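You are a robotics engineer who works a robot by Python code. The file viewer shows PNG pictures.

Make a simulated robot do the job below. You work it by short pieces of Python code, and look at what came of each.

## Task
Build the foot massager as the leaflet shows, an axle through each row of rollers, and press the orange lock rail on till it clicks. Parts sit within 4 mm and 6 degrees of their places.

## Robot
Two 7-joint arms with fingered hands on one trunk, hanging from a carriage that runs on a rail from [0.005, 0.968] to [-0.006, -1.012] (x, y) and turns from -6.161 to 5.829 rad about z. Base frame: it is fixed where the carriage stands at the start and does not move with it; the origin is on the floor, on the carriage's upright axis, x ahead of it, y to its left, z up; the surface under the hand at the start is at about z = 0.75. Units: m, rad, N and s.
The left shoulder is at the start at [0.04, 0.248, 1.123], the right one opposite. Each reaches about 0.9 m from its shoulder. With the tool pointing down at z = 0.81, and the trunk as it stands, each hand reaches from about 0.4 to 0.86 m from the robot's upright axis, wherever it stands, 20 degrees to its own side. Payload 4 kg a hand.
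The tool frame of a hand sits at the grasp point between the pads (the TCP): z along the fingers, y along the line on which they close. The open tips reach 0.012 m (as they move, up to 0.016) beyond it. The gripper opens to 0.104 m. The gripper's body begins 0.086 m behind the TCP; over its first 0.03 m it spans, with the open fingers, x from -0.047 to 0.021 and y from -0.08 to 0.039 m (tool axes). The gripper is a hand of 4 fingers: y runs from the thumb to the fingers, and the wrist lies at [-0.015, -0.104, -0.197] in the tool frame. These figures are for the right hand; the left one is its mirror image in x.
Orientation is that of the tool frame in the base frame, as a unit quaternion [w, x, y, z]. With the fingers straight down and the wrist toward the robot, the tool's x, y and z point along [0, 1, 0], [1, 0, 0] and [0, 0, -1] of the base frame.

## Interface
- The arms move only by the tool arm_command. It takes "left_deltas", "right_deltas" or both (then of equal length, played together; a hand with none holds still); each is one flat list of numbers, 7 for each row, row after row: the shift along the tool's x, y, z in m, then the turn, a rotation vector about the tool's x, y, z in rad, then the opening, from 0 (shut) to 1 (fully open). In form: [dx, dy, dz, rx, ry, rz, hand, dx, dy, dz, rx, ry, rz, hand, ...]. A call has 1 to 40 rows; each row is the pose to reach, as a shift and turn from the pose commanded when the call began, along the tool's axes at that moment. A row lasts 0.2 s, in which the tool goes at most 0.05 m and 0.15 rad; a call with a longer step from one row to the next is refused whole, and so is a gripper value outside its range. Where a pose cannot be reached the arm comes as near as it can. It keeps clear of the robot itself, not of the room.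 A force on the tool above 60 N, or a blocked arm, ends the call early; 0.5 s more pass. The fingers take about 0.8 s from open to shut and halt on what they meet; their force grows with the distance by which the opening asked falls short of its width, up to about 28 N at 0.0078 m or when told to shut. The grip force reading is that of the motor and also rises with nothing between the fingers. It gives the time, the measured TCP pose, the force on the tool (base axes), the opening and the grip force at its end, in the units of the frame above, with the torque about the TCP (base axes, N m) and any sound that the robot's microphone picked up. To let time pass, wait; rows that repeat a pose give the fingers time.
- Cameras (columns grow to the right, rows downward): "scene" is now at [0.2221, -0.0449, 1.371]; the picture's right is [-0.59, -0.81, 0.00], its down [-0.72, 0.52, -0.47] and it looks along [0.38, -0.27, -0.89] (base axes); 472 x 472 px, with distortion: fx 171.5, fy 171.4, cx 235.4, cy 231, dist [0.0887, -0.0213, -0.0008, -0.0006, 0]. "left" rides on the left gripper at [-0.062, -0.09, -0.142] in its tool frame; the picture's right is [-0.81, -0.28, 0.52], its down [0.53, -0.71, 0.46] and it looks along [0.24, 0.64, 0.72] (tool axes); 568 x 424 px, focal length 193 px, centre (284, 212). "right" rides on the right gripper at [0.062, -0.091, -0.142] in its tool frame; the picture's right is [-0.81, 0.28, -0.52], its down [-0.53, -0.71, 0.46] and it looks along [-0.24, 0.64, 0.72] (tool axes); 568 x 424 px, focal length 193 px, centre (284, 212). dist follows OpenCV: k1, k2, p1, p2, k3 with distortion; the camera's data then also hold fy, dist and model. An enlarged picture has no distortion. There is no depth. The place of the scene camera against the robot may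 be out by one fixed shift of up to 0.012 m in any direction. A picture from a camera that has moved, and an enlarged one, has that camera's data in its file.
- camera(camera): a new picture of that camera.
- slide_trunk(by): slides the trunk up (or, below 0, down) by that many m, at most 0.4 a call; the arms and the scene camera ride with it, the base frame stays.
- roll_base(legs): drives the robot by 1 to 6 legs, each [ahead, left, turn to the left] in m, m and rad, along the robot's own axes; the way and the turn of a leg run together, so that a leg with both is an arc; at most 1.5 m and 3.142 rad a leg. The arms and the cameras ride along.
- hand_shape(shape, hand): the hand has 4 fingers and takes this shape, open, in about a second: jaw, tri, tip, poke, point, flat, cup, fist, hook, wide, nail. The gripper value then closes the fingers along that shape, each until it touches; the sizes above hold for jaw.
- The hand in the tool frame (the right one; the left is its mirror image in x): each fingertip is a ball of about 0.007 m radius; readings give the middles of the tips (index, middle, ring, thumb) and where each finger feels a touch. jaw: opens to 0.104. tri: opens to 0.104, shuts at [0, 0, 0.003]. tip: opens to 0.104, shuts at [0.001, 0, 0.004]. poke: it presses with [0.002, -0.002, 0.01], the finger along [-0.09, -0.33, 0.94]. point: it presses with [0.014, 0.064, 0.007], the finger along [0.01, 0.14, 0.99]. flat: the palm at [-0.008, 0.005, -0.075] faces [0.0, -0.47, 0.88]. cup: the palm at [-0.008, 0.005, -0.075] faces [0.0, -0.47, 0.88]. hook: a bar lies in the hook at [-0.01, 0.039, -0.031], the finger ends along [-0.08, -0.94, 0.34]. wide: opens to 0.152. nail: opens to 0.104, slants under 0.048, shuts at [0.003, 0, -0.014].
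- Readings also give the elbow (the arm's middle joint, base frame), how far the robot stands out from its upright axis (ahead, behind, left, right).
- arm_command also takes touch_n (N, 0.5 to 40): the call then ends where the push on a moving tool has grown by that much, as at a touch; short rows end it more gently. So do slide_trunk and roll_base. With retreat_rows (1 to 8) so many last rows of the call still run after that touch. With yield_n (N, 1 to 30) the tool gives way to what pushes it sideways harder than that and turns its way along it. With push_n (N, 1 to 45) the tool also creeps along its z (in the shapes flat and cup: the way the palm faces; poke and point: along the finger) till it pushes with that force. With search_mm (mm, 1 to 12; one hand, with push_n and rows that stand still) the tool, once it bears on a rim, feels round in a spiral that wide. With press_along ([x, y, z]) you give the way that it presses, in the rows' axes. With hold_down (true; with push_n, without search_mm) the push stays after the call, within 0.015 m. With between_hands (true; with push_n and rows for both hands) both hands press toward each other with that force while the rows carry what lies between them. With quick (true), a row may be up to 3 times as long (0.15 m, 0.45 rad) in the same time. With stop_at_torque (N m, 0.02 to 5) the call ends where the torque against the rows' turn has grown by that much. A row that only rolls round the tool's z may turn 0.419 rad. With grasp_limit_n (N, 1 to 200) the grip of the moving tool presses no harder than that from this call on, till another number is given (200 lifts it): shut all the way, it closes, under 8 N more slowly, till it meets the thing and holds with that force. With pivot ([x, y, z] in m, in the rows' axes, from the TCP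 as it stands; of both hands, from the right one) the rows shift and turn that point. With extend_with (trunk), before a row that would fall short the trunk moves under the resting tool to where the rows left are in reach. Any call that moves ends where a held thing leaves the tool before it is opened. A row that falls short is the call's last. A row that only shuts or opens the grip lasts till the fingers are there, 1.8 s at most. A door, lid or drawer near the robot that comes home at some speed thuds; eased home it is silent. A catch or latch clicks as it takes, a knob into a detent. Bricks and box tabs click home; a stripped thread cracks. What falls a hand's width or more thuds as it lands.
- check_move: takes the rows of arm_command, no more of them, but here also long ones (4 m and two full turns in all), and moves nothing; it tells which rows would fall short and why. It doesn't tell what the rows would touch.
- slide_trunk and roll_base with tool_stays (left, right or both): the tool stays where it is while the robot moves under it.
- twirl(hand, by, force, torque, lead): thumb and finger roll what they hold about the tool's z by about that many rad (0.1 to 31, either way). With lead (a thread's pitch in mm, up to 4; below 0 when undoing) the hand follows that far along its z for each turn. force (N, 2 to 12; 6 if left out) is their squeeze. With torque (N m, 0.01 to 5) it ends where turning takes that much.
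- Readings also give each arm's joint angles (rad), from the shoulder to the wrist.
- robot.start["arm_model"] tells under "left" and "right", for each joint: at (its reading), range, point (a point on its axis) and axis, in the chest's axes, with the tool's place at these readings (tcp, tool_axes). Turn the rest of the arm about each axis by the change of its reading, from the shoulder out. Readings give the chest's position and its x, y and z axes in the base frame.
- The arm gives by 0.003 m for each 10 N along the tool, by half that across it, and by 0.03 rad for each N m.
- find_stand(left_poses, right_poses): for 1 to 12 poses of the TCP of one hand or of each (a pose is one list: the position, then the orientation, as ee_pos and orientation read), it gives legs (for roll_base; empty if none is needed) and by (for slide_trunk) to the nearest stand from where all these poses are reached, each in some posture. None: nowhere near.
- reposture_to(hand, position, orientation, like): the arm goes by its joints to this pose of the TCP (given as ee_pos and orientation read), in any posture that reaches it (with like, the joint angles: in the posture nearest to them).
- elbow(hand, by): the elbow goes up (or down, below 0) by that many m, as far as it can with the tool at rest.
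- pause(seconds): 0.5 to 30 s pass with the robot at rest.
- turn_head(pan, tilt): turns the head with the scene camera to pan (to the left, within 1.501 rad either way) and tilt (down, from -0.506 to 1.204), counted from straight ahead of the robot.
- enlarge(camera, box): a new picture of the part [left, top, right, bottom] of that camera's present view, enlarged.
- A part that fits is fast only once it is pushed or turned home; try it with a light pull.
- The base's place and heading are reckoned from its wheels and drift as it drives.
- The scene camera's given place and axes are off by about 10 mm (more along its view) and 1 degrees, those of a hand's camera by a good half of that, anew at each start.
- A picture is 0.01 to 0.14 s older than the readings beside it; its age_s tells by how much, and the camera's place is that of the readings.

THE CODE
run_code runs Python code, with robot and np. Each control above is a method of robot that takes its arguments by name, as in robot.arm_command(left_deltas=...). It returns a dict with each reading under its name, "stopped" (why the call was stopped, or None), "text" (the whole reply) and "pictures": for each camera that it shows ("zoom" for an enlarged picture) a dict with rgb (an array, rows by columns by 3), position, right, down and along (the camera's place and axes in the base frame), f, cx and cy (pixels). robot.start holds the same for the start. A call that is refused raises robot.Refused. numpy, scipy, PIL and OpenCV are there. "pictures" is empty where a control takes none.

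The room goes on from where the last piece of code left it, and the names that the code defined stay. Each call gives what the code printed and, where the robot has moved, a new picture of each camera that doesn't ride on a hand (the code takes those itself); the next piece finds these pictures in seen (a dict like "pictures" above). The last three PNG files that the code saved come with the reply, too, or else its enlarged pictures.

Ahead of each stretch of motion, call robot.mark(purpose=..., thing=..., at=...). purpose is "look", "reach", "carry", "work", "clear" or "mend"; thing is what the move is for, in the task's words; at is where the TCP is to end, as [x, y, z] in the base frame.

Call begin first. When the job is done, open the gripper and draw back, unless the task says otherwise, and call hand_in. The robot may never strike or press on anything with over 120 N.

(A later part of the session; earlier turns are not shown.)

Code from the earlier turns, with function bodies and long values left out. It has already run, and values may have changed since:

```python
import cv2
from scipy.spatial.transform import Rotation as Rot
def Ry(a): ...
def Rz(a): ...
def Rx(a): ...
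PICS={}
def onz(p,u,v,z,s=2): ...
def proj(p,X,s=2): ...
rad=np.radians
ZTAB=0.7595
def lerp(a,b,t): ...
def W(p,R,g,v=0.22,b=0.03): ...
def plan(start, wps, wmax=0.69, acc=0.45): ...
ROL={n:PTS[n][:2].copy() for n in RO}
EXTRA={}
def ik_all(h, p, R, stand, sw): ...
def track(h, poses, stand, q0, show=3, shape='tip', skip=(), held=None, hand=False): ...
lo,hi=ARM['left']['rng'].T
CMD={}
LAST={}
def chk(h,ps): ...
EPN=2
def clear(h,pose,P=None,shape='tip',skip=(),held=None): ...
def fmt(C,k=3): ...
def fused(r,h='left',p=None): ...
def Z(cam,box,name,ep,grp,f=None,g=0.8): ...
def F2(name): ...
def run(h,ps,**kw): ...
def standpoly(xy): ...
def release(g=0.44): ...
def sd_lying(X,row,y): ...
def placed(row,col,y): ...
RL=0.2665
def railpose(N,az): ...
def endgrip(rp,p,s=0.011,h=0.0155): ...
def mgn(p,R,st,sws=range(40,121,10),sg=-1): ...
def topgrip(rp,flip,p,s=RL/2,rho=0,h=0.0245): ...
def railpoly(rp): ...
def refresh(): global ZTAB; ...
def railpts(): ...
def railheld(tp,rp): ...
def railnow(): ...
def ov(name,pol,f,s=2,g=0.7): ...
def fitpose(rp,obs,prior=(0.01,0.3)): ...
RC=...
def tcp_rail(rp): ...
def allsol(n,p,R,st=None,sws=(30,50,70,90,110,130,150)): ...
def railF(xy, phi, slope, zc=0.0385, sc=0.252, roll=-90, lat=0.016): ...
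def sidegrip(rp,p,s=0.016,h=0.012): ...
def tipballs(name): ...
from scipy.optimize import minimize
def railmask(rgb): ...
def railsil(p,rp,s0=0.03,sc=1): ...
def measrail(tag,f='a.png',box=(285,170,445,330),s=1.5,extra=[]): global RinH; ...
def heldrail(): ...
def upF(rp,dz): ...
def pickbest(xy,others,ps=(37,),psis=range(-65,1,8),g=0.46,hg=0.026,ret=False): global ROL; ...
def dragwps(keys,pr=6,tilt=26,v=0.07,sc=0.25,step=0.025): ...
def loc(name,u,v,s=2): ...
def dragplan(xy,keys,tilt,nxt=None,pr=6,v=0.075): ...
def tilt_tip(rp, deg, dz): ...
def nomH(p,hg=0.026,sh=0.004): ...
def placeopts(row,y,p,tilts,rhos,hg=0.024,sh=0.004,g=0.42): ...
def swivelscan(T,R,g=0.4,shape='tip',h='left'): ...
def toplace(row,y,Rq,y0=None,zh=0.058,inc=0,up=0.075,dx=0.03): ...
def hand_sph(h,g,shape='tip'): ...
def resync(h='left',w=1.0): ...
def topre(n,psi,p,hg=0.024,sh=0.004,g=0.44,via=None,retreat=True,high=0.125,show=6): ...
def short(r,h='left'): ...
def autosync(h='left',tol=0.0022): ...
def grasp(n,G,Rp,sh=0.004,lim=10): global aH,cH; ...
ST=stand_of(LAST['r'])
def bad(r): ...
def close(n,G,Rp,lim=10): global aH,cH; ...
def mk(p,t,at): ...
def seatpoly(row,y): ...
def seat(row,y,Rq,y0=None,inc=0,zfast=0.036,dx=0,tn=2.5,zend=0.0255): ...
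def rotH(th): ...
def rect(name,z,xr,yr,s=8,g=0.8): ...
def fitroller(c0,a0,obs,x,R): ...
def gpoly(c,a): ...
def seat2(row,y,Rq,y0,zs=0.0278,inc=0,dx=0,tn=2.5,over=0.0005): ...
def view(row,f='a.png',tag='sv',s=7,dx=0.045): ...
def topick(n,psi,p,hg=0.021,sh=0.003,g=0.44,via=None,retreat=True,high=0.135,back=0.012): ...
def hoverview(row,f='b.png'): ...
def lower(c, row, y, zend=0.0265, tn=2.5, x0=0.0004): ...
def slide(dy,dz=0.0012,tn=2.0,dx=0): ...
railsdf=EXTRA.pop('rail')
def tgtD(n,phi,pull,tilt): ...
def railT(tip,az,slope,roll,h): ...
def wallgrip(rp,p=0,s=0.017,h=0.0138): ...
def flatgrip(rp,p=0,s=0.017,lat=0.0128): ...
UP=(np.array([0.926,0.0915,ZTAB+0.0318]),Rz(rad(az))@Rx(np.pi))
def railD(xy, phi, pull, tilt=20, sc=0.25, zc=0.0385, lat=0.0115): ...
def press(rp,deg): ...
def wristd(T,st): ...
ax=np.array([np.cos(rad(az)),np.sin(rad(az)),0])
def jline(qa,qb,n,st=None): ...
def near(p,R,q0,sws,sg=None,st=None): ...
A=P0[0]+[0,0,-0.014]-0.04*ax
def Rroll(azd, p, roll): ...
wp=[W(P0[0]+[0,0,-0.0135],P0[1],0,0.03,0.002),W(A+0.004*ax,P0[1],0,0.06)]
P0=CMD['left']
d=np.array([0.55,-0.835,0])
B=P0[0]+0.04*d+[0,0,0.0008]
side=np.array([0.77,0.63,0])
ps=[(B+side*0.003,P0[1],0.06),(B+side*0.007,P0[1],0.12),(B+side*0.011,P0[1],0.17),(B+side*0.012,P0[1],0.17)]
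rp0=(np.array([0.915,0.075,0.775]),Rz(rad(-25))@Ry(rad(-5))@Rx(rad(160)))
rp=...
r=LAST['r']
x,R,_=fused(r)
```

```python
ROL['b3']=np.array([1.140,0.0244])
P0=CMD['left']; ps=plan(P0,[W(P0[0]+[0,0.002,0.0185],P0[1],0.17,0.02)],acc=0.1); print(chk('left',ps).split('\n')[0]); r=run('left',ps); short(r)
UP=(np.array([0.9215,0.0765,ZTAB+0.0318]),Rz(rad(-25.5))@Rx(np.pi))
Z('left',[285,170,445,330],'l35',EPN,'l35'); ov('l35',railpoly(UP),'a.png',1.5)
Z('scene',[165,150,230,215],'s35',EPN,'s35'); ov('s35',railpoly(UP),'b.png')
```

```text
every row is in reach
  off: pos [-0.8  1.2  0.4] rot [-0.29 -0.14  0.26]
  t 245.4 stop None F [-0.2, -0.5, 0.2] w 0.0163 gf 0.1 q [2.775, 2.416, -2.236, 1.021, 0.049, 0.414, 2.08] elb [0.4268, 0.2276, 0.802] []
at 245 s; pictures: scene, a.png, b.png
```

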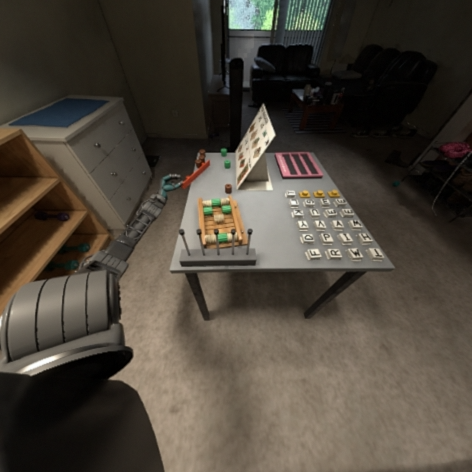

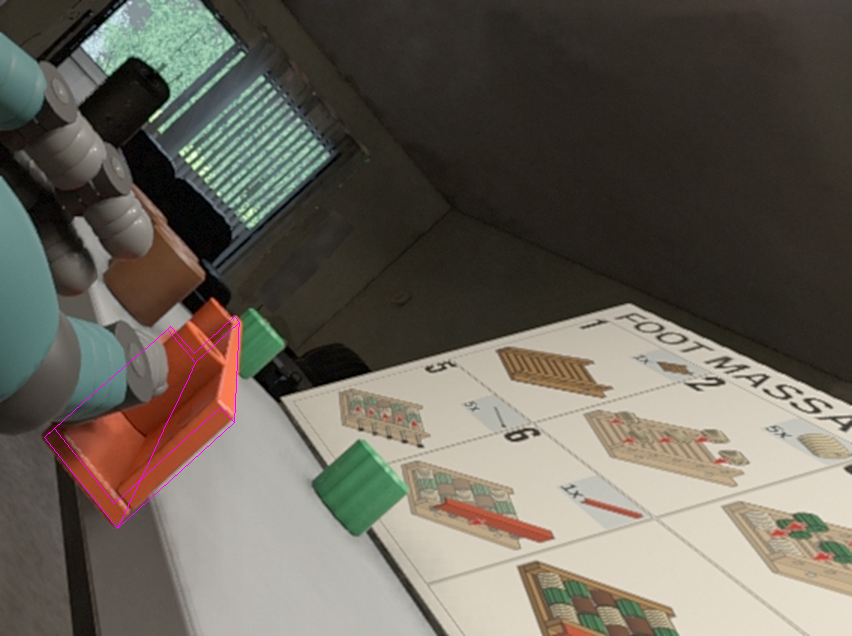

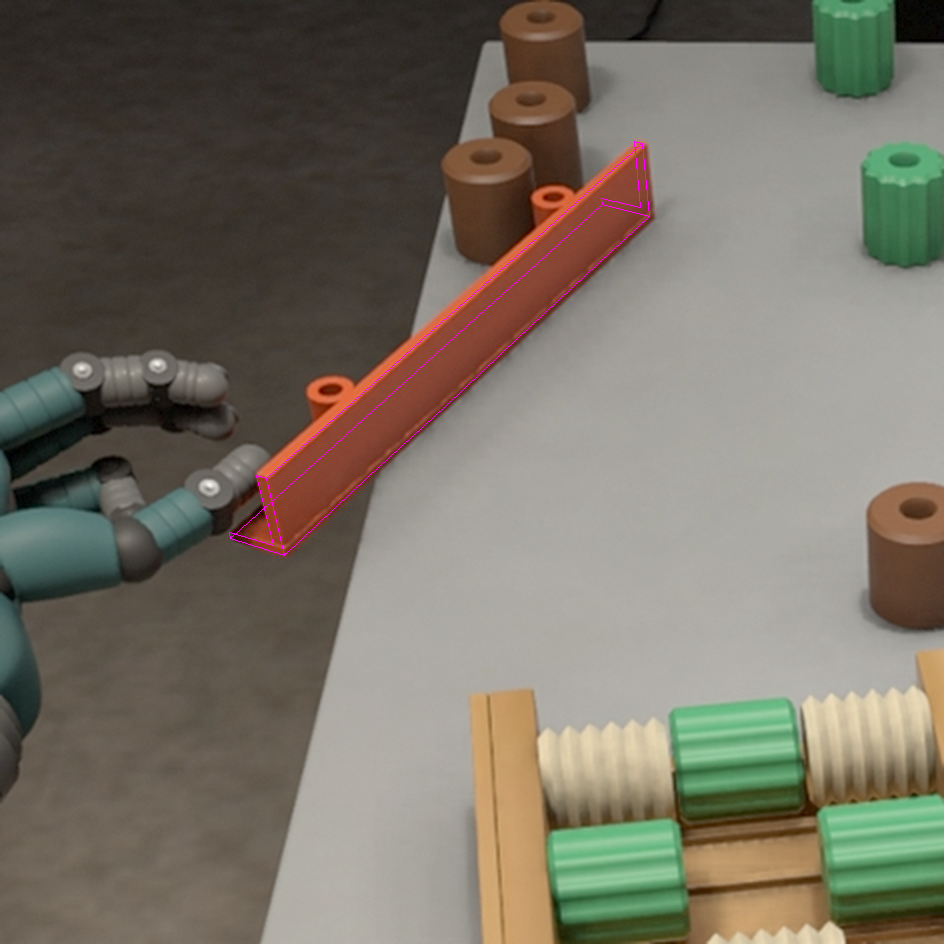

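```python
rp=fitpose(UP,[('s35',(0,0,0),268,477,2),('s35',(RL,0,0),648,145,2),('s35',(RL,0,0.0318),653,215,2),('s35',RC['H1'],331,389,2),('s35',RC['H2'],553,197,2),('s35',(0,0,0.0318),287,554,2),('s35',(0,-0.023,0.0318),229,541,2),
 ('l35',(0,0,0),235,421,1.5),('l35',(0,0,0.0318),118,528,1.5),('l35',(RL,0,0),242,319,1.5),('l35',(0,-0.023,0.0318),45,438,1.5)],(0.005,0.02))
az=np.degrees(np.arctan2(rp[1][1,0],rp[1][0,0])); print(rp[0],az); UP=(np.r_[rp[0][:2],ZTAB+0.0318],Rz(rad(az))@Rx(np.pi)); ROL['b3']=loc('s35',486,157); print(ROL['b3'])
def flatgrip(rp,yaw=0,s=0.017,lat=0.0125):
    az=np.degrees(np.arctan2(rp[1][1,0],rp[1][0,0])); R=Rroll(az+yaw,0,0)
    return rp[0]+rp[1]@np.array([s,-lat,0.0303])-R[:,2]*0.003+R[:,1]*0.0007,R
def bestA(T,st,sws=range(0,121,15)):
    b=(-1,None,None)
    for sw in sws:
        for q in ik_all('left',*T,st,rad(sw)):
            if q[5]<0 and q[6]>0:
                mg=np.delete(np.minimum(q-lo,hi-q),3).min()
                if mg>b[0]: b=(mg,sw,np.round(q,2))
    return b
for yaw in (-10,-18,-26):
    Gw,Rw=flatgrip(UP,yaw); RinH=(Rw.T@(UP[0]-Gw),Rw.T@UP[1])
    for n,st,tilt,pr,phis in (('b1',ST,13,6,(-12,-6,0)),('g1',ST,9,6,(-14,-8)),('g1',(-0.1,-1.3,1.018),12,6,(-8,-2,4))):
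        for phi in phis:
            T=tcp_rail(press(railD(ROL[n],phi,180+phi,tilt,0.259),pr)); print(yaw,n,st[0],phi,'d %.3f'%wristd(T,st)[0],bestA(T,st))
```

```text
fit [ 0.7 -0.1  0. ] [-0.   0.2  0.2] res [-0.1  0.3 -1.  -1.2 -0.  -0.1 -0.6  0.5 -0.9 -0.1 -0.3  0.1  1.5 -1.1
 -0.2  0.3  0.1 -0.2 -0.   2.4  0.1 -0.2]
[0.9222 0.0763 0.7833] -25.725891784038076
[1.1405 0.0232]
-10 b1 -0.0004 -12 d 0.665 (np.float64(0.20220774207000147), 45, array([-0.66,  1.83, -0.08,  0.58,  2.58, -0.8 ,  2.8 ]))
-10 b1 -0.0004 -6 d 0.655 (np.float64(0.043276194314142646), 0, array([-0.85,  2.12, -0.64,  0.71, -2.82, -0.67,  2.69]))
-10 b1 -0.0004 0 d 0.652 (-1, None, None)
-10 g1 -0.0004 -14 d 0.680 (-1, None, None)
-10 g1 -0.0004 -8 d 0.676 (-1, None, None)
-10 g1 -0.1 -8 d 0.668 (np.float64(0.09183492041717134), 45, array([-0.21,  1.75, -0.56,  0.54,  2.52, -0.77,  2.91]))
-10 g1 -0.1 -2 d 0.662 (-1, None, None)
-10 g1 -0.1 4 d 0.663 (-1, None, None)
-18 b1 -0.0004 -12 d 0.677 (np.float64(0.4140709121562711), 75, array([ 1.71,  1.39, -1.97,  0.31,  2.22, -1.03,  2.59]))
-18 b1 -0.0004 -6 d 0.664 (np.float64(0.22169635678560873), 45, array([-0.67,  1.83, -0.07,  0.61,  2.64, -0.79,  2.78]))
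-18 b1 -0.0004 0 d 0.656 (np.float64(0.11087335839863544), 0, array([-0.87,  2.13, -0.62,  0.7 , -2.75, -0.68,  2.65]))
-18 g1 -0.0004 -14 d 0.689 (-1, None, None)
-18 g1 -0.0004 -8 d 0.680 (-1, None, None)
-18 g1 -0.1 -8 d 0.678 (np.float64(0.3237792802273258), 75, array([ 1.85,  1.52, -2.11,  0.3 ,  2.18, -0.97,  2.68]))
-18 g1 -0.1 -2 d 0.667 (np.float64(0.1323896270031395), 0, array([-0.76,  1.93, -0.78,  0.55, -2.73, -0.75,  2.59]))
-18 g1 -0.1 4 d 0.664 (np.float64(0.021898230754932246), 0, array([-0.8 ,  1.99, -0.72,  0.61, -2.84, -0.67,  2.8 ]))
-26 b1 -0.0004 -12 d 0.694 (-1, None, None)
-26 b1 -0.0004 -6 d 0.676 (np.float64(0.4055036548822999), 75, array([ 1.73,  1.39, -1.99,  0.36,  2.26, -1.02,  2.6 ]))
-26 b1 -0.0004 0 d 0.664 (np.float64(0.22479368853314496), 0, array([-0.93,  2.07, -0.58,  0.6 , -2.61, -0.8 ,  2.44]))
-26 g1 -0.0004 -14 d 0.702 (-1, None, None)
-26 g1 -0.0004 -8 d 0.689 (-1, None, None)
-26 g1 -0.1 -8 d 0.692 (-1, None, None)
-26 g1 -0.1 -2 d 0.677 (np.float64(0.33637074479230655), 75, array([ 1.75,  1.51, -2.01,  0.3 ,  2.23, -0.97,  2.67]))
-26 g1 -0.1 4 d 0.669 (np.float64(0.18689811331195338), 0, array([-0.84,  1.93, -0.7 ,  0.52, -2.68, -0.77,  2.57]))
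at 245 s; pictures: none, as the robot has not moved
```

```python
TG=dict(b3=np.array([0.955,-0.008]),b2=np.array([1.012,-0.008]),b1=np.array([1.068,-0.008]),g2=np.array([1.0,-0.132]),g1=np.array([1.068,-0.112]),b4=ROL['b4'])
EXTRA['rail']=railsdf; R_=dict(TG)
for n in ('g2','g1','b3','b2','b1'):
    R_.pop(n); print(n,[pickbest(TG[n],dict(R_),ps=(p,),psis=range(-65,-10,8),g=0.44,hg=0.021) for p in (36,40)])
del EXTRA['rail']
YAWG=-16; Gw,Rw=flatgrip(UP,YAWG); P0=CMD['left']; print(fmt(clear('left',(Gw,Rw,0.17)),4)); allsol('grip',Gw,Rw,sws=(50,70,90,110))
pre=Gw-0.04*Rw[:,2]; A=P0[0]-0.032*P0[1][:,2]+[0,0,0.004]
for a1,p1,r1 in ((-50,28,70),(-45,22,80),(-45,25,60)):
    wp=[W(A,P0[1],0.17,0.08,0.015),W(A*0.5+pre*0.5+[0,0.012,0.012],Rroll(a1,p1,r1),0.4,0.15,0.08),W(pre-0.01*Rw[:,2],Rw,0.9,0.15)]
    ps=plan(P0,wp); c=chk('left',ps+plan(ps[-1],[W(Gw,Rw,0.2)])); print((a1,p1,r1),len(ps),c.split('\n')[0][:150]); print('   ',track('left',ps,ST,LAST['r']['left_joint angles'],hand=True,show=2,shape='tri'))
    print('   ',min(np.min(np.linalg.norm((p+np.array([c for c in hand_sph('left',g,'tri')[1]])@R.T)[:,None]-(UP[0]+railpts()@UP[1].T)[None],axis=2)-hand_sph('left',g,'tri')[2][:,None]) for p,R,g in ps[2:]))
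```

```text
g2 [(np.float64(0.01982474181906918), -33, 36, 'thumb/b4 20 palm/b4 27'), (np.float64(0.02365143858735909), -33, 40, 'thumb/b4 24 knuck/b3 29')]
g1 [(np.float64(0.01622009501453865), -25, 36, 'knuck/b2 16 curl/b2 24'), (np.float64(0.008514235536808846), -33, 40, 'knuck/b2 9 curl/b2 20')]
b3 [(np.float64(0.022628082576975496), -41, 36, 'tipF/b2 23 palm/rail 28'), (np.float64(0.0288068965532051), -25, 40, 'flange/wallL 29 palm/rail 30')]
b2 [(0.03, -25, 36, 'tipF/b1 30 wrist/wallL 38'), (0.03, -25, 40, 'tipF/b1 30 fing/b1 40')]
b1 [(0.03, -65, 36, ''), (0.03, -65, 40, '')]
tipF/table 18 curl/table 20 tipT/table 23 fing/table 27
grip [0.941 0.082 0.752] 
    sw50 mg0.7 [ 1.1  1.9 -1.8  1.3  0.2  0.3 -1.6]
    sw70 mg0.3 [ 1.6  2.  -2.1  1.3  2.5 -0.4  2.1]
    sw70 mg0.5 [ 1.6  2.  -2.1  1.3 -0.6  0.4 -1. ]
    sw90 mg0.4 [ 2.   2.1 -2.1  1.3  2.  -0.5  2.4]
    sw90 mg0.4 [ 2.   2.1 -2.1  1.3 -1.2  0.5 -0.7]
    sw110 mg0.4 [-0.8  0.9  1.   1.3  1.6 -0.7  2.5]
    sw110 mg0.4 [-0.8  0.9  1.   1.3 -1.5  0.7 -0.6]
(-50, 28, 70) 24 every row is in reach
    (array([ 2.0136,  2.2667, -2.0547,  1.4068,  1.8664, -0.5767,  2.4381]), 'n=24 bad [] marg [0.3 0.1 0.3 1.  1.  1.4 0.6] sw 95..127 | tipT/table 43@0 tipF/table 46@23')
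    0.024094918595399074
(-45, 22, 80) 23 every row is in reach
    (array([ 2.1399,  2.31  , -2.0463,  1.4068,  1.7296, -0.6613,  2.4718]), 'n=23 bad [] marg [0.3 0.1 0.3 0.9 1.1 1.3 0.5] sw 103..127 | tipT/table 44@0 tipF/table 46@22')
    0.023868196804931935
(-45, 25, 60) 23 every row is in reach
    (array([ 2.0775,  2.2884, -2.0515,  1.4068,  1.7953, -0.6187,  2.458 ]), 'n=23 bad [] marg [0.3 0.1 0.3 1.  1.1 1.3 0.5] sw 99..127 | tipT/table 44@0 tipF/table 46@22')
    0.023637078602865888
at 245 s; pictures: scene
```

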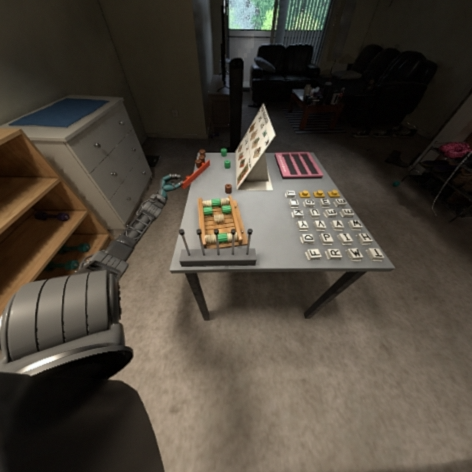

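```python
wp=[W(A,P0[1],0.17,0.08,0.015),W(A*0.5+pre*0.5+[0,0.012,0.012],Rroll(-45,22,80),0.4,0.15,0.08),W(pre-0.01*Rw[:,2],Rw,0.9,0.15)]
ps=plan(P0,wp); mk('mend','orange lock rail, gripped anew',Gw); r=run('left',ps); short(r); assert not bad(r)
r=robot.hand_shape(shape='tip',hand='left'); LAST['r']=r; CMD['left']=(CMD['left'][0],CMD['left'][1],1.0); autosync()
p1=Gw-0.027*Rw[:,2]
ps=[lerp(CMD['left'],(p1,Rw,0.2),t) for t in (0.25,0.5,0.75,1)]; r=run('left',ps); short(r); print(r['left_fingertips'])
Z('left',[265,170,425,330],'l36',EPN,'l36'); ov('l36',railpoly(UP)+tipballs('l36'),'a.png',1.5)
Z('scene',[160,165,200,205],'s36',EPN,'s36'); ov('s36',railpoly(UP)+tipballs('s36'),'b.png')
```

```text
off: pos [-1.5  0.8 -0.2] rot [ 0.1  -0.22  0.22]
  t 250.4 stop None F [0.4, 0.1, 0.0] w 0.0951 gf 0.0 q [2.311, 2.381, -2.019, 1.421, 1.548, -0.784, 2.496] elb [0.4003, 0.3068, 0.8631] []
  off: pos [-1.6  0.4 -0.4] rot [ 0.21 -0.26  0.18]
  t 252.6 stop None F [-0.1, 0.1, 0.4] w 0.0287 gf 0.0 q [2.365, 2.325, -2.063, 1.361, 1.531, -0.777, 2.506] elb [0.4168, 0.2993, 0.8639] []
[[-0.001, 0.0202, 0.0038], [0.0087, -0.005, -0.0462], [0.0256, -0.007, -0.0557], [0.0, -0.0222, 0.0026]]
at 253 s; pictures: scene, a.png, b.png
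```

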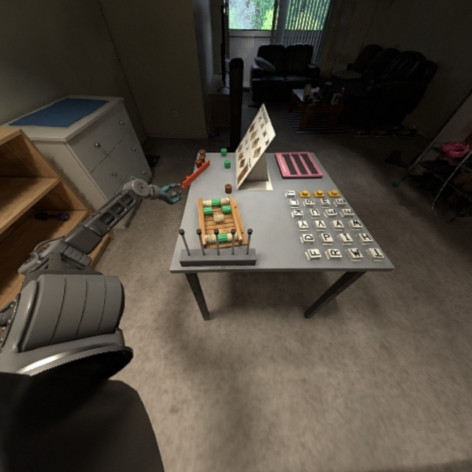

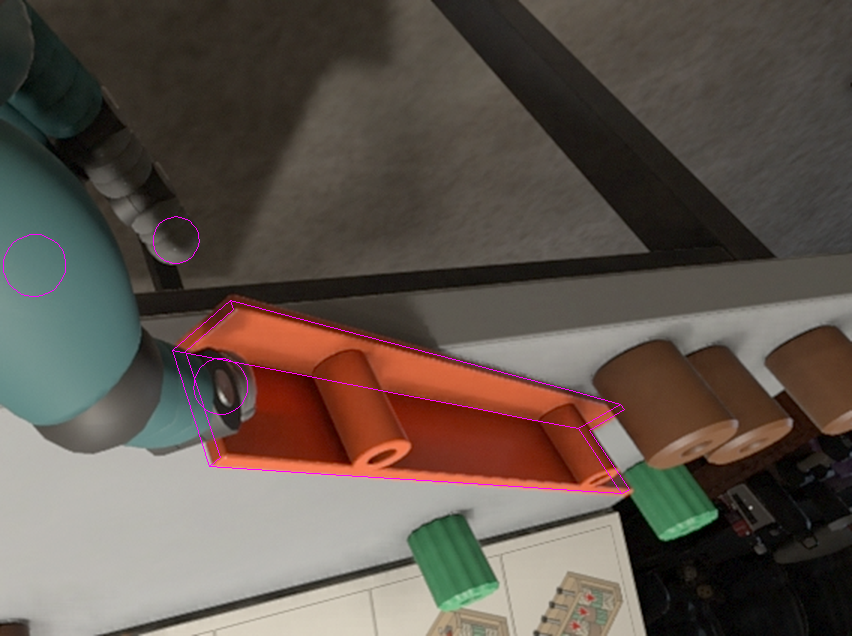

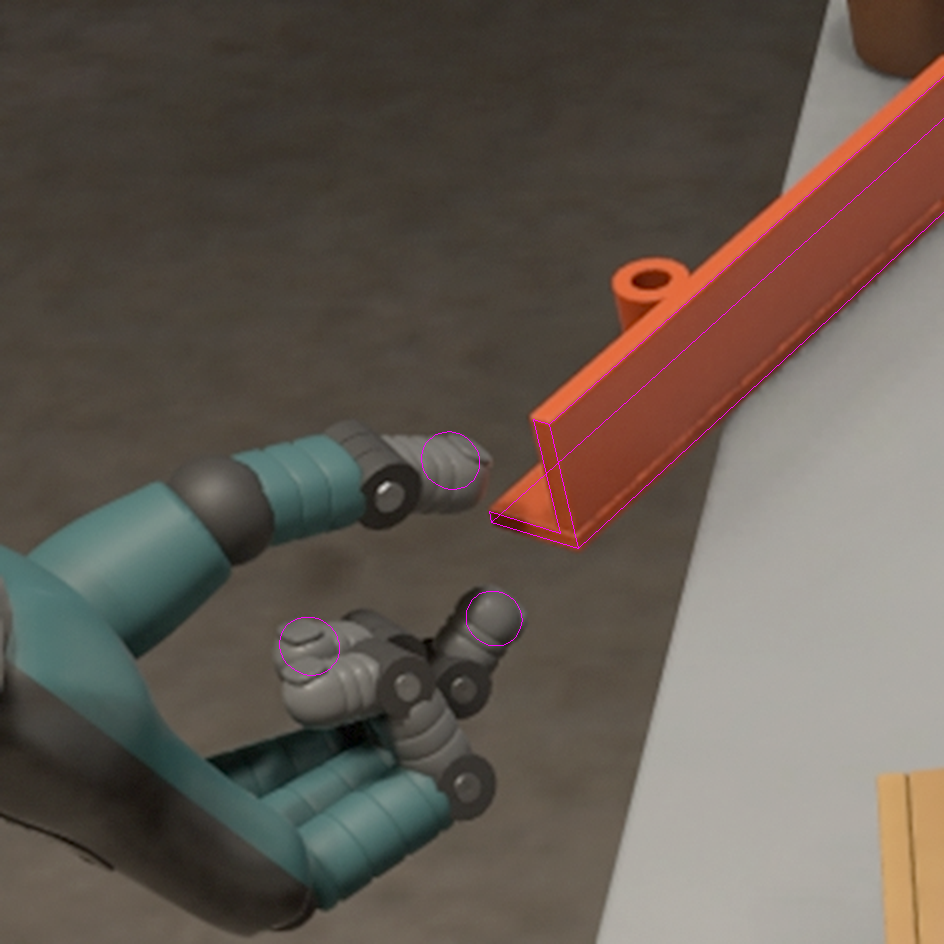

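```python
Gw,Rw=flatgrip(UP,YAWG,s=0.0185,lat=0.0133)
ps=plan(CMD['left'],[W(Gw+[0,0,0.0004],Rw,0.2,0.04)]); r=run('left',ps); short(r); assert not bad(r)
r=run('left',[(CMD['left'][0],Rw,0)],grasp_limit_n=200); short(r); print(r['left_fingertips'])
x,R,_=fused(LAST['r']); RinH=(R.T@(UP[0]-x),R.T@UP[1]); PIN=UP[1].T@(x+R@np.array([0,-0.0007,0.003])-UP[0]); print(PIN)
rp=measrail('37',box=(275,170,435,330))
Z('scene',[160,165,200,205],'s36',EPN,'s36'); ov('s36',railpoly(rp)+tipballs('s36'),'b.png')
```

```text
off: pos [-0.4 -0.2 -0.5] rot [ 0.21 -0.26  0.18]
  t 254.2 stop None F [0.1, -0.9, -0.8] w 0.0214 gf 0.0 q [2.424, 2.243, -2.129, 1.269, 1.546, -0.756, 2.503] elb [0.4394, 0.2801, 0.8716] []
  off: pos [-0.4 -0.2 -0.7] rot [ 0.25 -0.16  0.22]
  t 255.9 stop None F [0.5, -0.1, -0.4] w 0.0022 gf 27.8 q [2.423, 2.243, -2.129, 1.269, 1.546, -0.757, 2.505] elb [0.4424, 0.2813, 0.8725] ['left_touch: [[-0.0026, 0.0029, 0.0029], -, -, [-0.0002, -0.0018, 0.0027]]']
[[-0.0025, 0.0063, 0.0029], [0.0092, -0.003, -0.0526], [0.0255, -0.0071, -0.0595], [-0.0003, -0.0072, 0.0019]]
[ 0.0183 -0.0129  0.0306]
t 255.9 rail in hand: p 14.8 yaw -0.1 world [ -26.7   -0.1 -179.6] tip [ 1.16   -0.0439  0.0171] v [ 0.007  0.003  0.017  0.004  0.021 -0.004]
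at 256 s; pictures: scene, a.png, b.png
```

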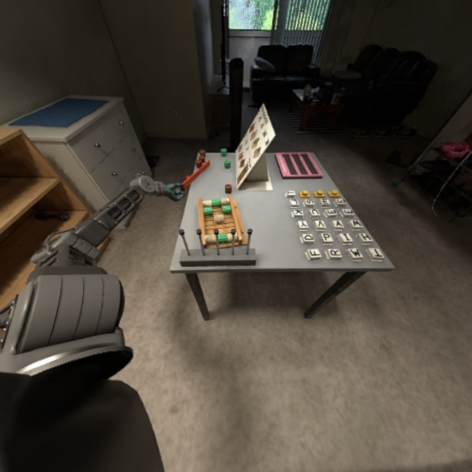

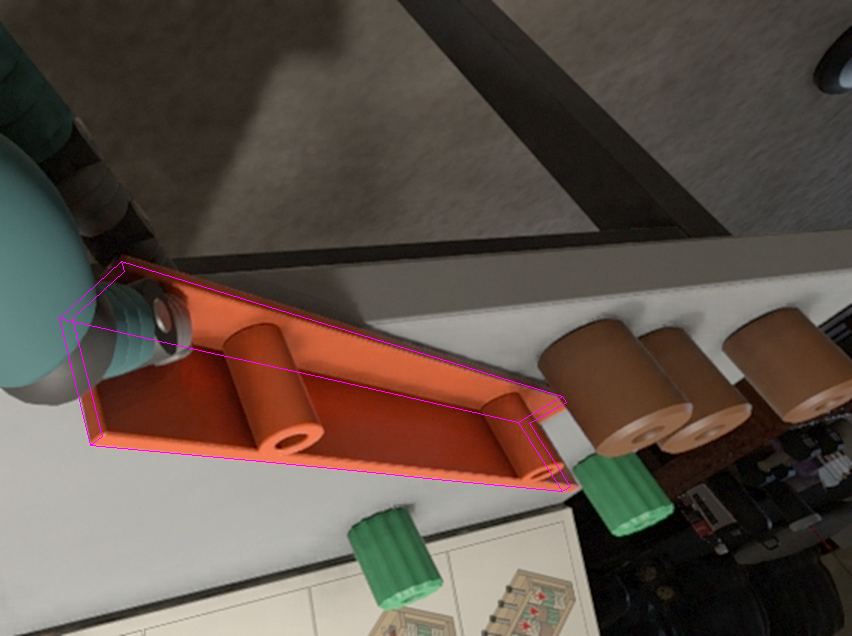

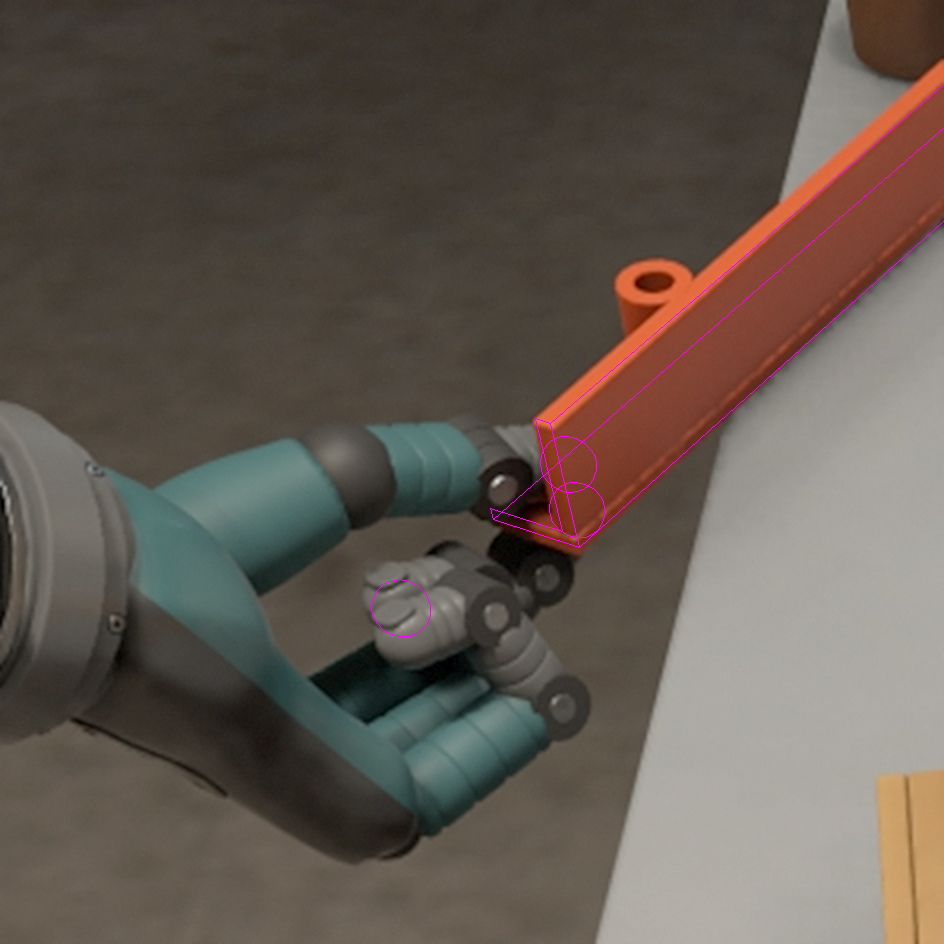

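```python
RinH=(R.T@(UP[0]-x),R.T@UP[1])
def railmask(rgb):
    a=rgb.astype(float)+1; g=a[...,1]/a[...,0]; b=a[...,2]/a[...,0]
    thr=0.43+0.15*np.clip((a[...,0]-140)/60,0,1)
    return np.clip((thr-g)/0.05+0.5,0,1)*np.clip((a[...,0]-60)/30,0,1)*np.clip((0.5-b)/0.08+0.5,0,1)
def measrail2(tag,extra=[],show=True,box=(275,170,435,330)):
    global RinH
    Z('left',box,'l'+tag,EPN,'l'+tag); R=fused(LAST['r'],'left')[1]; x=PICS['l'+tag]['p']['position']-R@np.array([-0.0625,-0.0905,-0.142])
    base=(x+R@RinH[0],R@RinH[1]); piv=base[0]+base[1]@PIN
    uv=proj(robot.camera(camera='scene')['pictures']['scene'],base[0]+base[1]@[0.17,0,0.016],1)[0]; Z('scene',[uv[0]-30,uv[1]-30,uv[0]+30,uv[1]+30],'s'+tag,EPN,'s'+tag)
    C=[]
    for n in ('l','s'):
        p=F2(n+tag); M=railmask(p['rgb']); w=np.ones(M.shape)
        if n=='l': w[:,:int(proj(p,base[0]+base[1]@np.array([0.045,0,0]),1)[0,0]+10)]=0
        C.append((p,M,w))
    def pose(v):
        Rn=base[1]@Rot.from_rotvec(v[:3]).as_matrix(); return (piv+base[1]@v[3:]*0.05-Rn@PIN,Rn)
    def cost(v,bl):
        c=(v[0]/0.05)**2*20+np.sum((v[3:]*0.05/0.001)**2)*30
        for p,M,w in C:
            d=(railsil(p,pose(v))-M)*w; d=np.where(d>0,d*(0.6 if p is C[1][0] else 1),d); d=cv2.GaussianBlur(d,(0,0),bl); c+=np.sum(d*d)
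        return c
    v=np.zeros(6)
    for bl,st_ in ((12,0.08),(1,0.015)):
        v=minimize(cost,v,args=(bl,),method='Nelder-Mead',options=dict(initial_simplex=np.vstack([v,v+st_*np.eye(6)*[1,-1,1,.3,.3,.3]]),maxfev=300,xatol=3e-4,fatol=0.5)).x
    rp=pose(v); RinH=(R.T@(rp[0]-x),R.T@rp[1]); d=RinH[1][:,0]
    print('t',LAST['r']['clock'],'in hand: yaw %.1f droop %.1f roll %.1f'%(np.degrees(np.arctan2(-d[0],d[2])),np.degrees(np.arcsin(d[1])),np.degrees(np.arcsin(RinH[1][1,1]))),'world',np.round(np.degrees(Rot.from_matrix(rp[1]).as_euler('ZYX')),1),'tip',np.round(rp[0]+rp[1]@[RL,-0.0115,0.0318]-[0,0,ZTAB],4),'pinch',np.round(1000*RinH[1].T@(np.array([0,-0.0007,0.003])-RinH[0]),1))
    if show: ov('l'+tag,railpoly(rp)+extra,'a.png',1.5); ov('s'+tag,railpoly(rp)+extra,'b.png',2)
    return rp
H0=RinH; P0=CMD['left']
ps=plan(P0,[W(P0[0]+[-0.003,-0.006,0.03],P0[1],0,0.06,0.01),W(P0[0]+[-0.008,-0.016,0.085],P0[1],0,0.1)],acc=0.25); c=chk('left',ps); print(c.split('\n')[0]); assert c.startswith('every')
mk('carry','orange lock rail, as a rake for the far rollers',ps[-1][0]); r=run('left',ps); short(r); print(r['left_fingertips']); rp=measrail2('38')
```

```text
every row is in reach
  off: pos [-2.   1.8  0.1] rot [0.04 0.11 0.25]
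  t 257.5 stop None F [0.3, -0.1, -0.2] w 0.0019 gf 28.1 q [2.306, 2.21, -1.944, 1.429, 1.464, -0.878, 2.714] elb [0.4439, 0.2973, 0.8966] ['left_touch: [[-0.0008, 0.0017, 0.0043], -, -, [0.0005, -0.003, 0.0024]]']
[[-0.0025, 0.0063, 0.0029], [0.0089, -0.002, -0.0584], [0.026, -0.0037, -0.0664], [-0.0003, -0.0072, 0.0019]]
t 257.5 in hand: yaw 15.0 droop 4.0 roll 5.8 world [ -26.5    4.1 -174.2] tip [ 1.1543 -0.046   0.0682] pinch [ 18.6 -13.5  30.5]
at 258 s; pictures: scene, a.png, b.png
```

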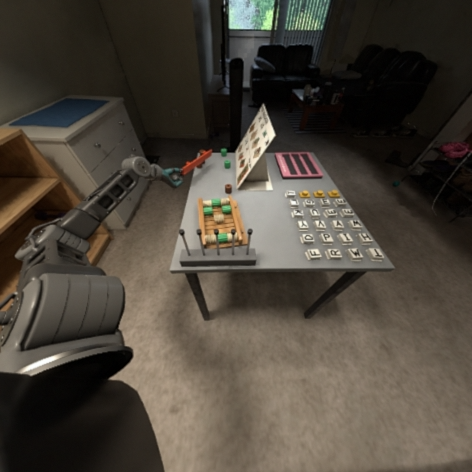

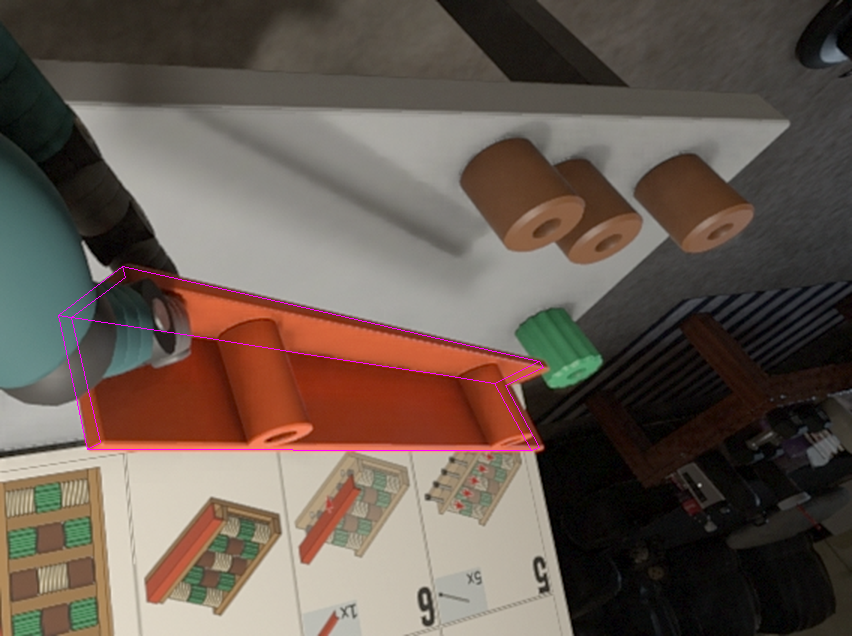

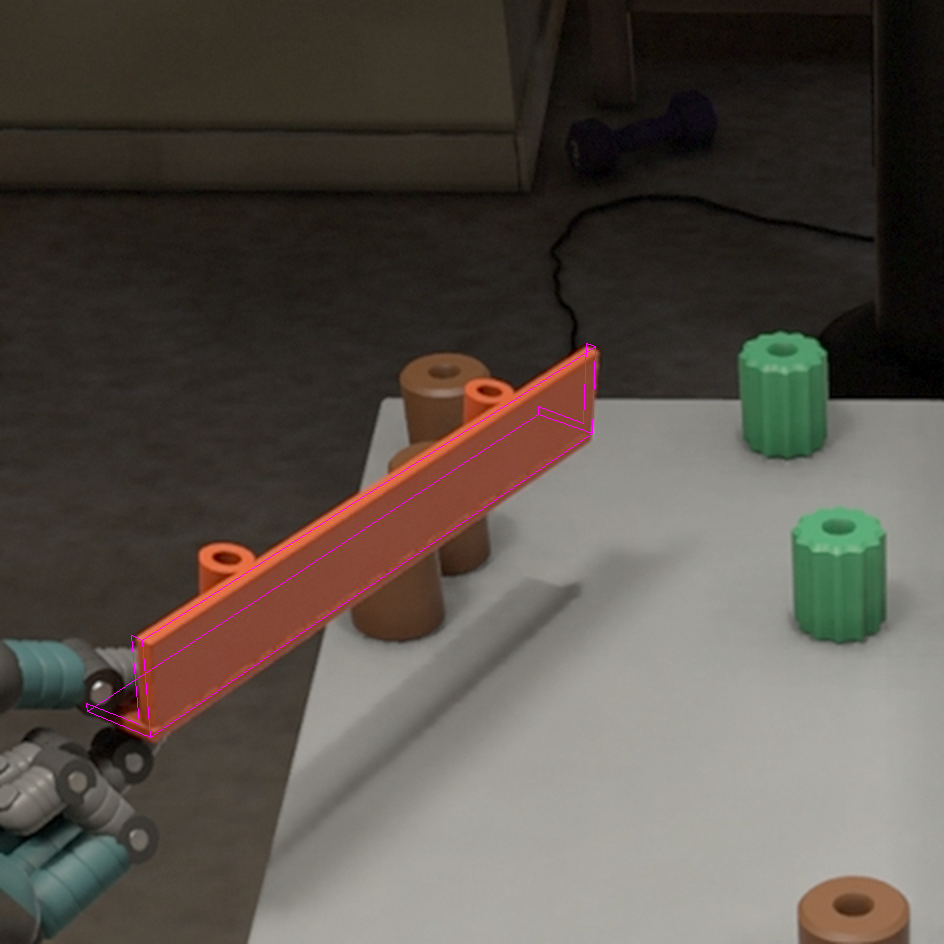

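```python
Hfree=RinH
def DD(xy,phi,pull,tilt,pr=10,sc=0.257): return tcp_rail(press(railD(xy,phi,pull,tilt,sc),pr))
for n,xy,pull,tilts,phis,st in (('b3',ROL['b3'],188,(18,),(-30,-22,-14),ST),('b3e',TG['b3'],188,(18,22),(-36,-28,-20),ST),('b2',ROL['b2'],185,(16,),(-26,-20,-14),ST),('b1',ROL['b1'],178,(11,13),(-14,-10,-6),ST),('b1e',TG['b1'],186,(18,),(-30,-22,-14),ST),
   ('g2',ROL['g2'],174,(18,),(-34,-28,-20),ST),('g1',ROL['g1'],150,(10,12),(-14,-10,-6),ST),('g1',ROL['g1'],155,(12,14),(-8,-4,0),(-0.1,-1.3,1.018))):
    for tilt in tilts:
        for phi in phis:
            T=DD(xy,phi,pull,tilt,sc=0.259); print(n,st[0],'tilt',tilt,'phi',phi,'d %.3f'%wristd(T,st)[0],bestA(T,st,range(30,121,15)))
```

```text
b3 -0.0004 tilt 18 phi -30 d 0.651 (np.float64(0.5166919927394078), 90, array([ 1.65,  1.86, -1.66,  0.76,  2.23, -1.25,  2.49]))
b3 -0.0004 tilt 18 phi -22 d 0.609 (np.float64(0.2665088769929973), 75, array([ 1.23,  1.98, -1.48,  1.1 ,  2.34, -0.97,  2.74]))
b3 -0.0004 tilt 18 phi -14 d 0.576 (np.float64(0.06206557092545362), 45, array([ 0.48,  2.1 , -1.2 ,  1.3 ,  2.8 , -0.66,  2.75]))
b3e -0.0004 tilt 18 phi -36 d 0.504 (np.float64(0.14442379708483521), 75, array([ 1.35,  2.42, -1.64,  1.65,  2.44, -0.96,  2.51]))
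b3e -0.0004 tilt 18 phi -28 d 0.454 (np.float64(0.08758954538267893), 60, array([ 1.04,  2.48, -1.56,  1.86,  2.59, -0.68,  2.6 ]))
b3e -0.0004 tilt 18 phi -20 d 0.412 (np.float64(0.03903764171026047), 45, array([ 0.72,  2.53, -1.44,  2.02,  2.8 , -0.43,  2.65]))
b3e -0.0004 tilt 22 phi -36 d 0.513 (np.float64(0.16999372776866917), 75, array([ 1.32,  2.4 , -1.59,  1.61,  2.45, -1.04,  2.58]))
b3e -0.0004 tilt 22 phi -28 d 0.466 (np.float64(0.11380442632537857), 75, array([ 1.28,  2.45, -1.53,  1.81,  2.3 , -0.9 ,  2.88]))
b3e -0.0004 tilt 22 phi -20 d 0.426 (np.float64(0.03827407171527675), 45, array([ 0.69,  2.53, -1.39,  1.97,  2.81, -0.54,  2.73]))
b2 -0.0004 tilt 16 phi -26 d 0.669 (np.float64(0.5198518611875498), 90, array([ 1.83,  1.67, -1.84,  0.53,  2.2 , -1.21,  2.48]))
b2 -0.0004 tilt 16 phi -20 d 0.640 (np.float64(0.29418807083266074), 75, array([ 1.11,  1.79, -1.37,  0.86,  2.33, -0.98,  2.71]))
b2 -0.0004 tilt 16 phi -14 d 0.617 (np.float64(0.13583671453137214), 60, array([ 0.62,  1.89, -1.11,  1.04,  2.47, -0.78,  2.87]))
b1 -0.0004 tilt 11 phi -14 d 0.676 (np.float64(0.39776386819691467), 75, array([ 1.57,  1.44, -1.84,  0.35,  2.33, -0.97,  2.6 ]))
b1 -0.0004 tilt 11 phi -10 d 0.664 (np.float64(0.2249299718902149), 60, array([-0.6 ,  1.7 ,  0.09,  0.6 ,  2.48, -0.79,  2.78]))
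b1 -0.0004 tilt 11 phi -6 d 0.655 (np.float64(0.12857942967916802), 45, array([-0.5 ,  1.82, -0.25,  0.71,  2.67, -0.67,  2.87]))
b1 -0.0004 tilt 13 phi -14 d 0.683 (-1, None, None)
b1 -0.0004 tilt 13 phi -10 d 0.671 (np.float64(0.2347461622010032), 60, array([-0.88,  1.73,  0.37,  0.49,  2.49, -0.88,  2.77]))
b1 -0.0004 tilt 13 phi -6 d 0.661 (np.float64(0.1273704979408219), 45, array([-0.62,  1.83, -0.12,  0.63,  2.68, -0.75,  2.87]))
b1e -0.0004 tilt 18 phi -30 d 0.572 (np.float64(0.37879167045528916), 75, array([ 1.29,  2.13, -1.55,  1.32,  2.39, -0.98,  2.62]))
b1e -0.0004 tilt 18 phi -22 d 0.531 (np.float64(0.21314807823594784), 60, array([ 0.92,  2.2 , -1.41,  1.53,  2.51, -0.71,  2.79]))
b1e -0.0004 tilt 18 phi -14 d 0.500 (np.float64(0.06210873603807343), 45, array([ 0.55,  2.27, -1.24,  1.67,  2.65, -0.49,  2.94]))
g2 -0.0004 tilt 18 phi -34 d 0.638 (np.float64(0.3699071373793714), 75, array([ 0.63,  1.71, -0.87,  0.88,  2.38, -1.06,  2.63]))
g2 -0.0004 tilt 18 phi -28 d 0.611 (np.float64(0.23693583724251877), 60, array([ 0.29,  1.86, -0.75,  1.08,  2.54, -0.85,  2.77]))
g2 -0.0004 tilt 18 phi -20 d 0.585 (np.float64(0.05450081965634723), 45, array([-0.01,  2.03, -0.65,  1.25,  2.66, -0.65,  2.95]))
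g1 -0.0004 tilt 10 phi -14 d 0.687 (-1, None, None)
g1 -0.0004 tilt 10 phi -10 d 0.680 (-1, None, None)
g1 -0.0004 tilt 10 phi -6 d 0.677 (-1, None, None)
g1 -0.0004 tilt 12 phi -14 d 0.693 (-1, None, None)
g1 -0.0004 tilt 12 phi -10 d 0.686 (-1, None, None)
g1 -0.0004 tilt 12 phi -6 d 0.683 (-1, None, None)
g1 -0.1 tilt 12 phi -8 d 0.671 (np.float64(0.19055953702075934), 45, array([-0.25,  1.72, -0.52,  0.48,  2.67, -0.8 ,  2.76]))
g1 -0.1 tilt 12 phi -4 d 0.664 (np.float64(0.04491345656907875), 45, array([-0.17,  1.76, -0.59,  0.61,  2.54, -0.71,  2.96]))
g1 -0.1 tilt 12 phi 0 d 0.659 (-1, None, None)
g1 -0.1 tilt 14 phi -8 d 0.678 (np.float64(0.21445195649417914), 60, array([-0.94,  1.68,  0.42,  0.29,  2.4 , -0.95,  2.77]))
g1 -0.1 tilt 14 phi -4 d 0.670 (np.float64(0.06728501322519786), 45, array([-0.41,  1.76, -0.35,  0.5 ,  2.55, -0.8 ,  2.93]))
g1 -0.1 tilt 14 phi 0 d 0.666 (-1, None, None)
at 258 s; pictures: none, as the robot has not moved
```

```python
TG.update(b3=np.array([0.975,0.004]),b2=np.array([1.028,-0.001]),b1=np.array([1.08,-0.001]),g2=np.array([1.01,-0.133]),g1=np.array([1.075,-0.112]))
def dragwps2(keys,pr=10,v=0.07,step=0.025):
    wp=[]
    for a,b in zip(keys[:-1],keys[1:]):
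        a=np.array(a,float);b=np.array(b,float); n=max(1,int(np.linalg.norm(b[:2]-a[:2])/step))
        for t in np.linspace(0,1,n+1)[1:]:
            k=a*(1-t)+b*t; wp.append(W(*DD(k[:2],k[2],k[3],k[4],pr,k[5] if len(k)>5 else 0.257),0,v,0.01))
    return wp
def hov(xy,phi,tilt,dz,pull=None,sc=0.257): return tcp_rail(upF(railD(xy,phi,180+phi if pull is None else pull,tilt,sc),dz))
def down(k,pr=10):
    sc=k[5] if len(k)>5 else 0.257
    return [W(*DD(k[:2],k[2],k[3],k[4],-1.0,sc),0,0.06,0.003),W(*DD(k[:2],k[2],k[3],k[4],pr,sc),0,0.05,0.003)]
def off(k,dz=0.025):
    sc=k[5] if len(k)>5 else 0.257
    return [W(*DD(k[:2],k[2],k[3],k[4],-2,sc),0,0.07,0.005),W(*tcp_rail(upF(press(railD(k[:2],k[2],(k[3]+180+k[2])/2,k[4],sc),-3),dz)),0,0.1,0.02)]
k3=[(*ROL['b3'],-24,186,20),(1.10,0.0187,-25,186,21),(*TG['b3'],-32,186,22)]
H=hov(ROL['b3'],-24,19,0.022,pull=172)
ps=plan(CMD['left'],[W(*H,0,0.12)],wmax=0.4,acc=0.3)
full=ps+plan(ps[-1],down(k3[0])+dragwps2(k3),wmax=0.4,acc=0.3); c=chk('left',full[:40]); print(len(ps),len(full),c.split('\n')[0]); print(track('left',full,ST,LAST['r']['left_joint angles'],hand=True,show=4))
if c.startswith('every'):
    r=run('left',ps); short(r); rp=measrail2('39',extra=standpoly(ROL['b3']))
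```

```text
5 24 every row is in reach
(array([ 2.0479,  2.3726, -1.5935,  1.6117,  1.7721, -1.4397,  2.9434]), 'n=24 bad [] marg [0.7 0.2 0.7 0.9 1.1 0.6 0.1] sw 116..116 | ')
  off: pos [-0.7  0.3 -0.3] rot [-0.01 -0.25  0.03]
  t 258.9 stop None F [-0.1, 0.3, -0.8] w 0.0019 gf 28.3 q [2.231, 2.032, -1.723, 1.162, 1.581, -1.248, 2.824] elb [0.4776, 0.2784, 0.9425] ['left_touch: [[-0.0011, 0.0016, 0.0038], -, -, [-0.0009, -0.0027, 0.0021]]']
t 258.9 in hand: yaw 17.1 droop 7.6 roll 10.0 world [-22.4  22.  179.6] tip [1.1604 0.0263 0.0435] pinch [ 19.7 -13.5  31.4]
at 259 s; pictures: scene, a.png, b.png
```

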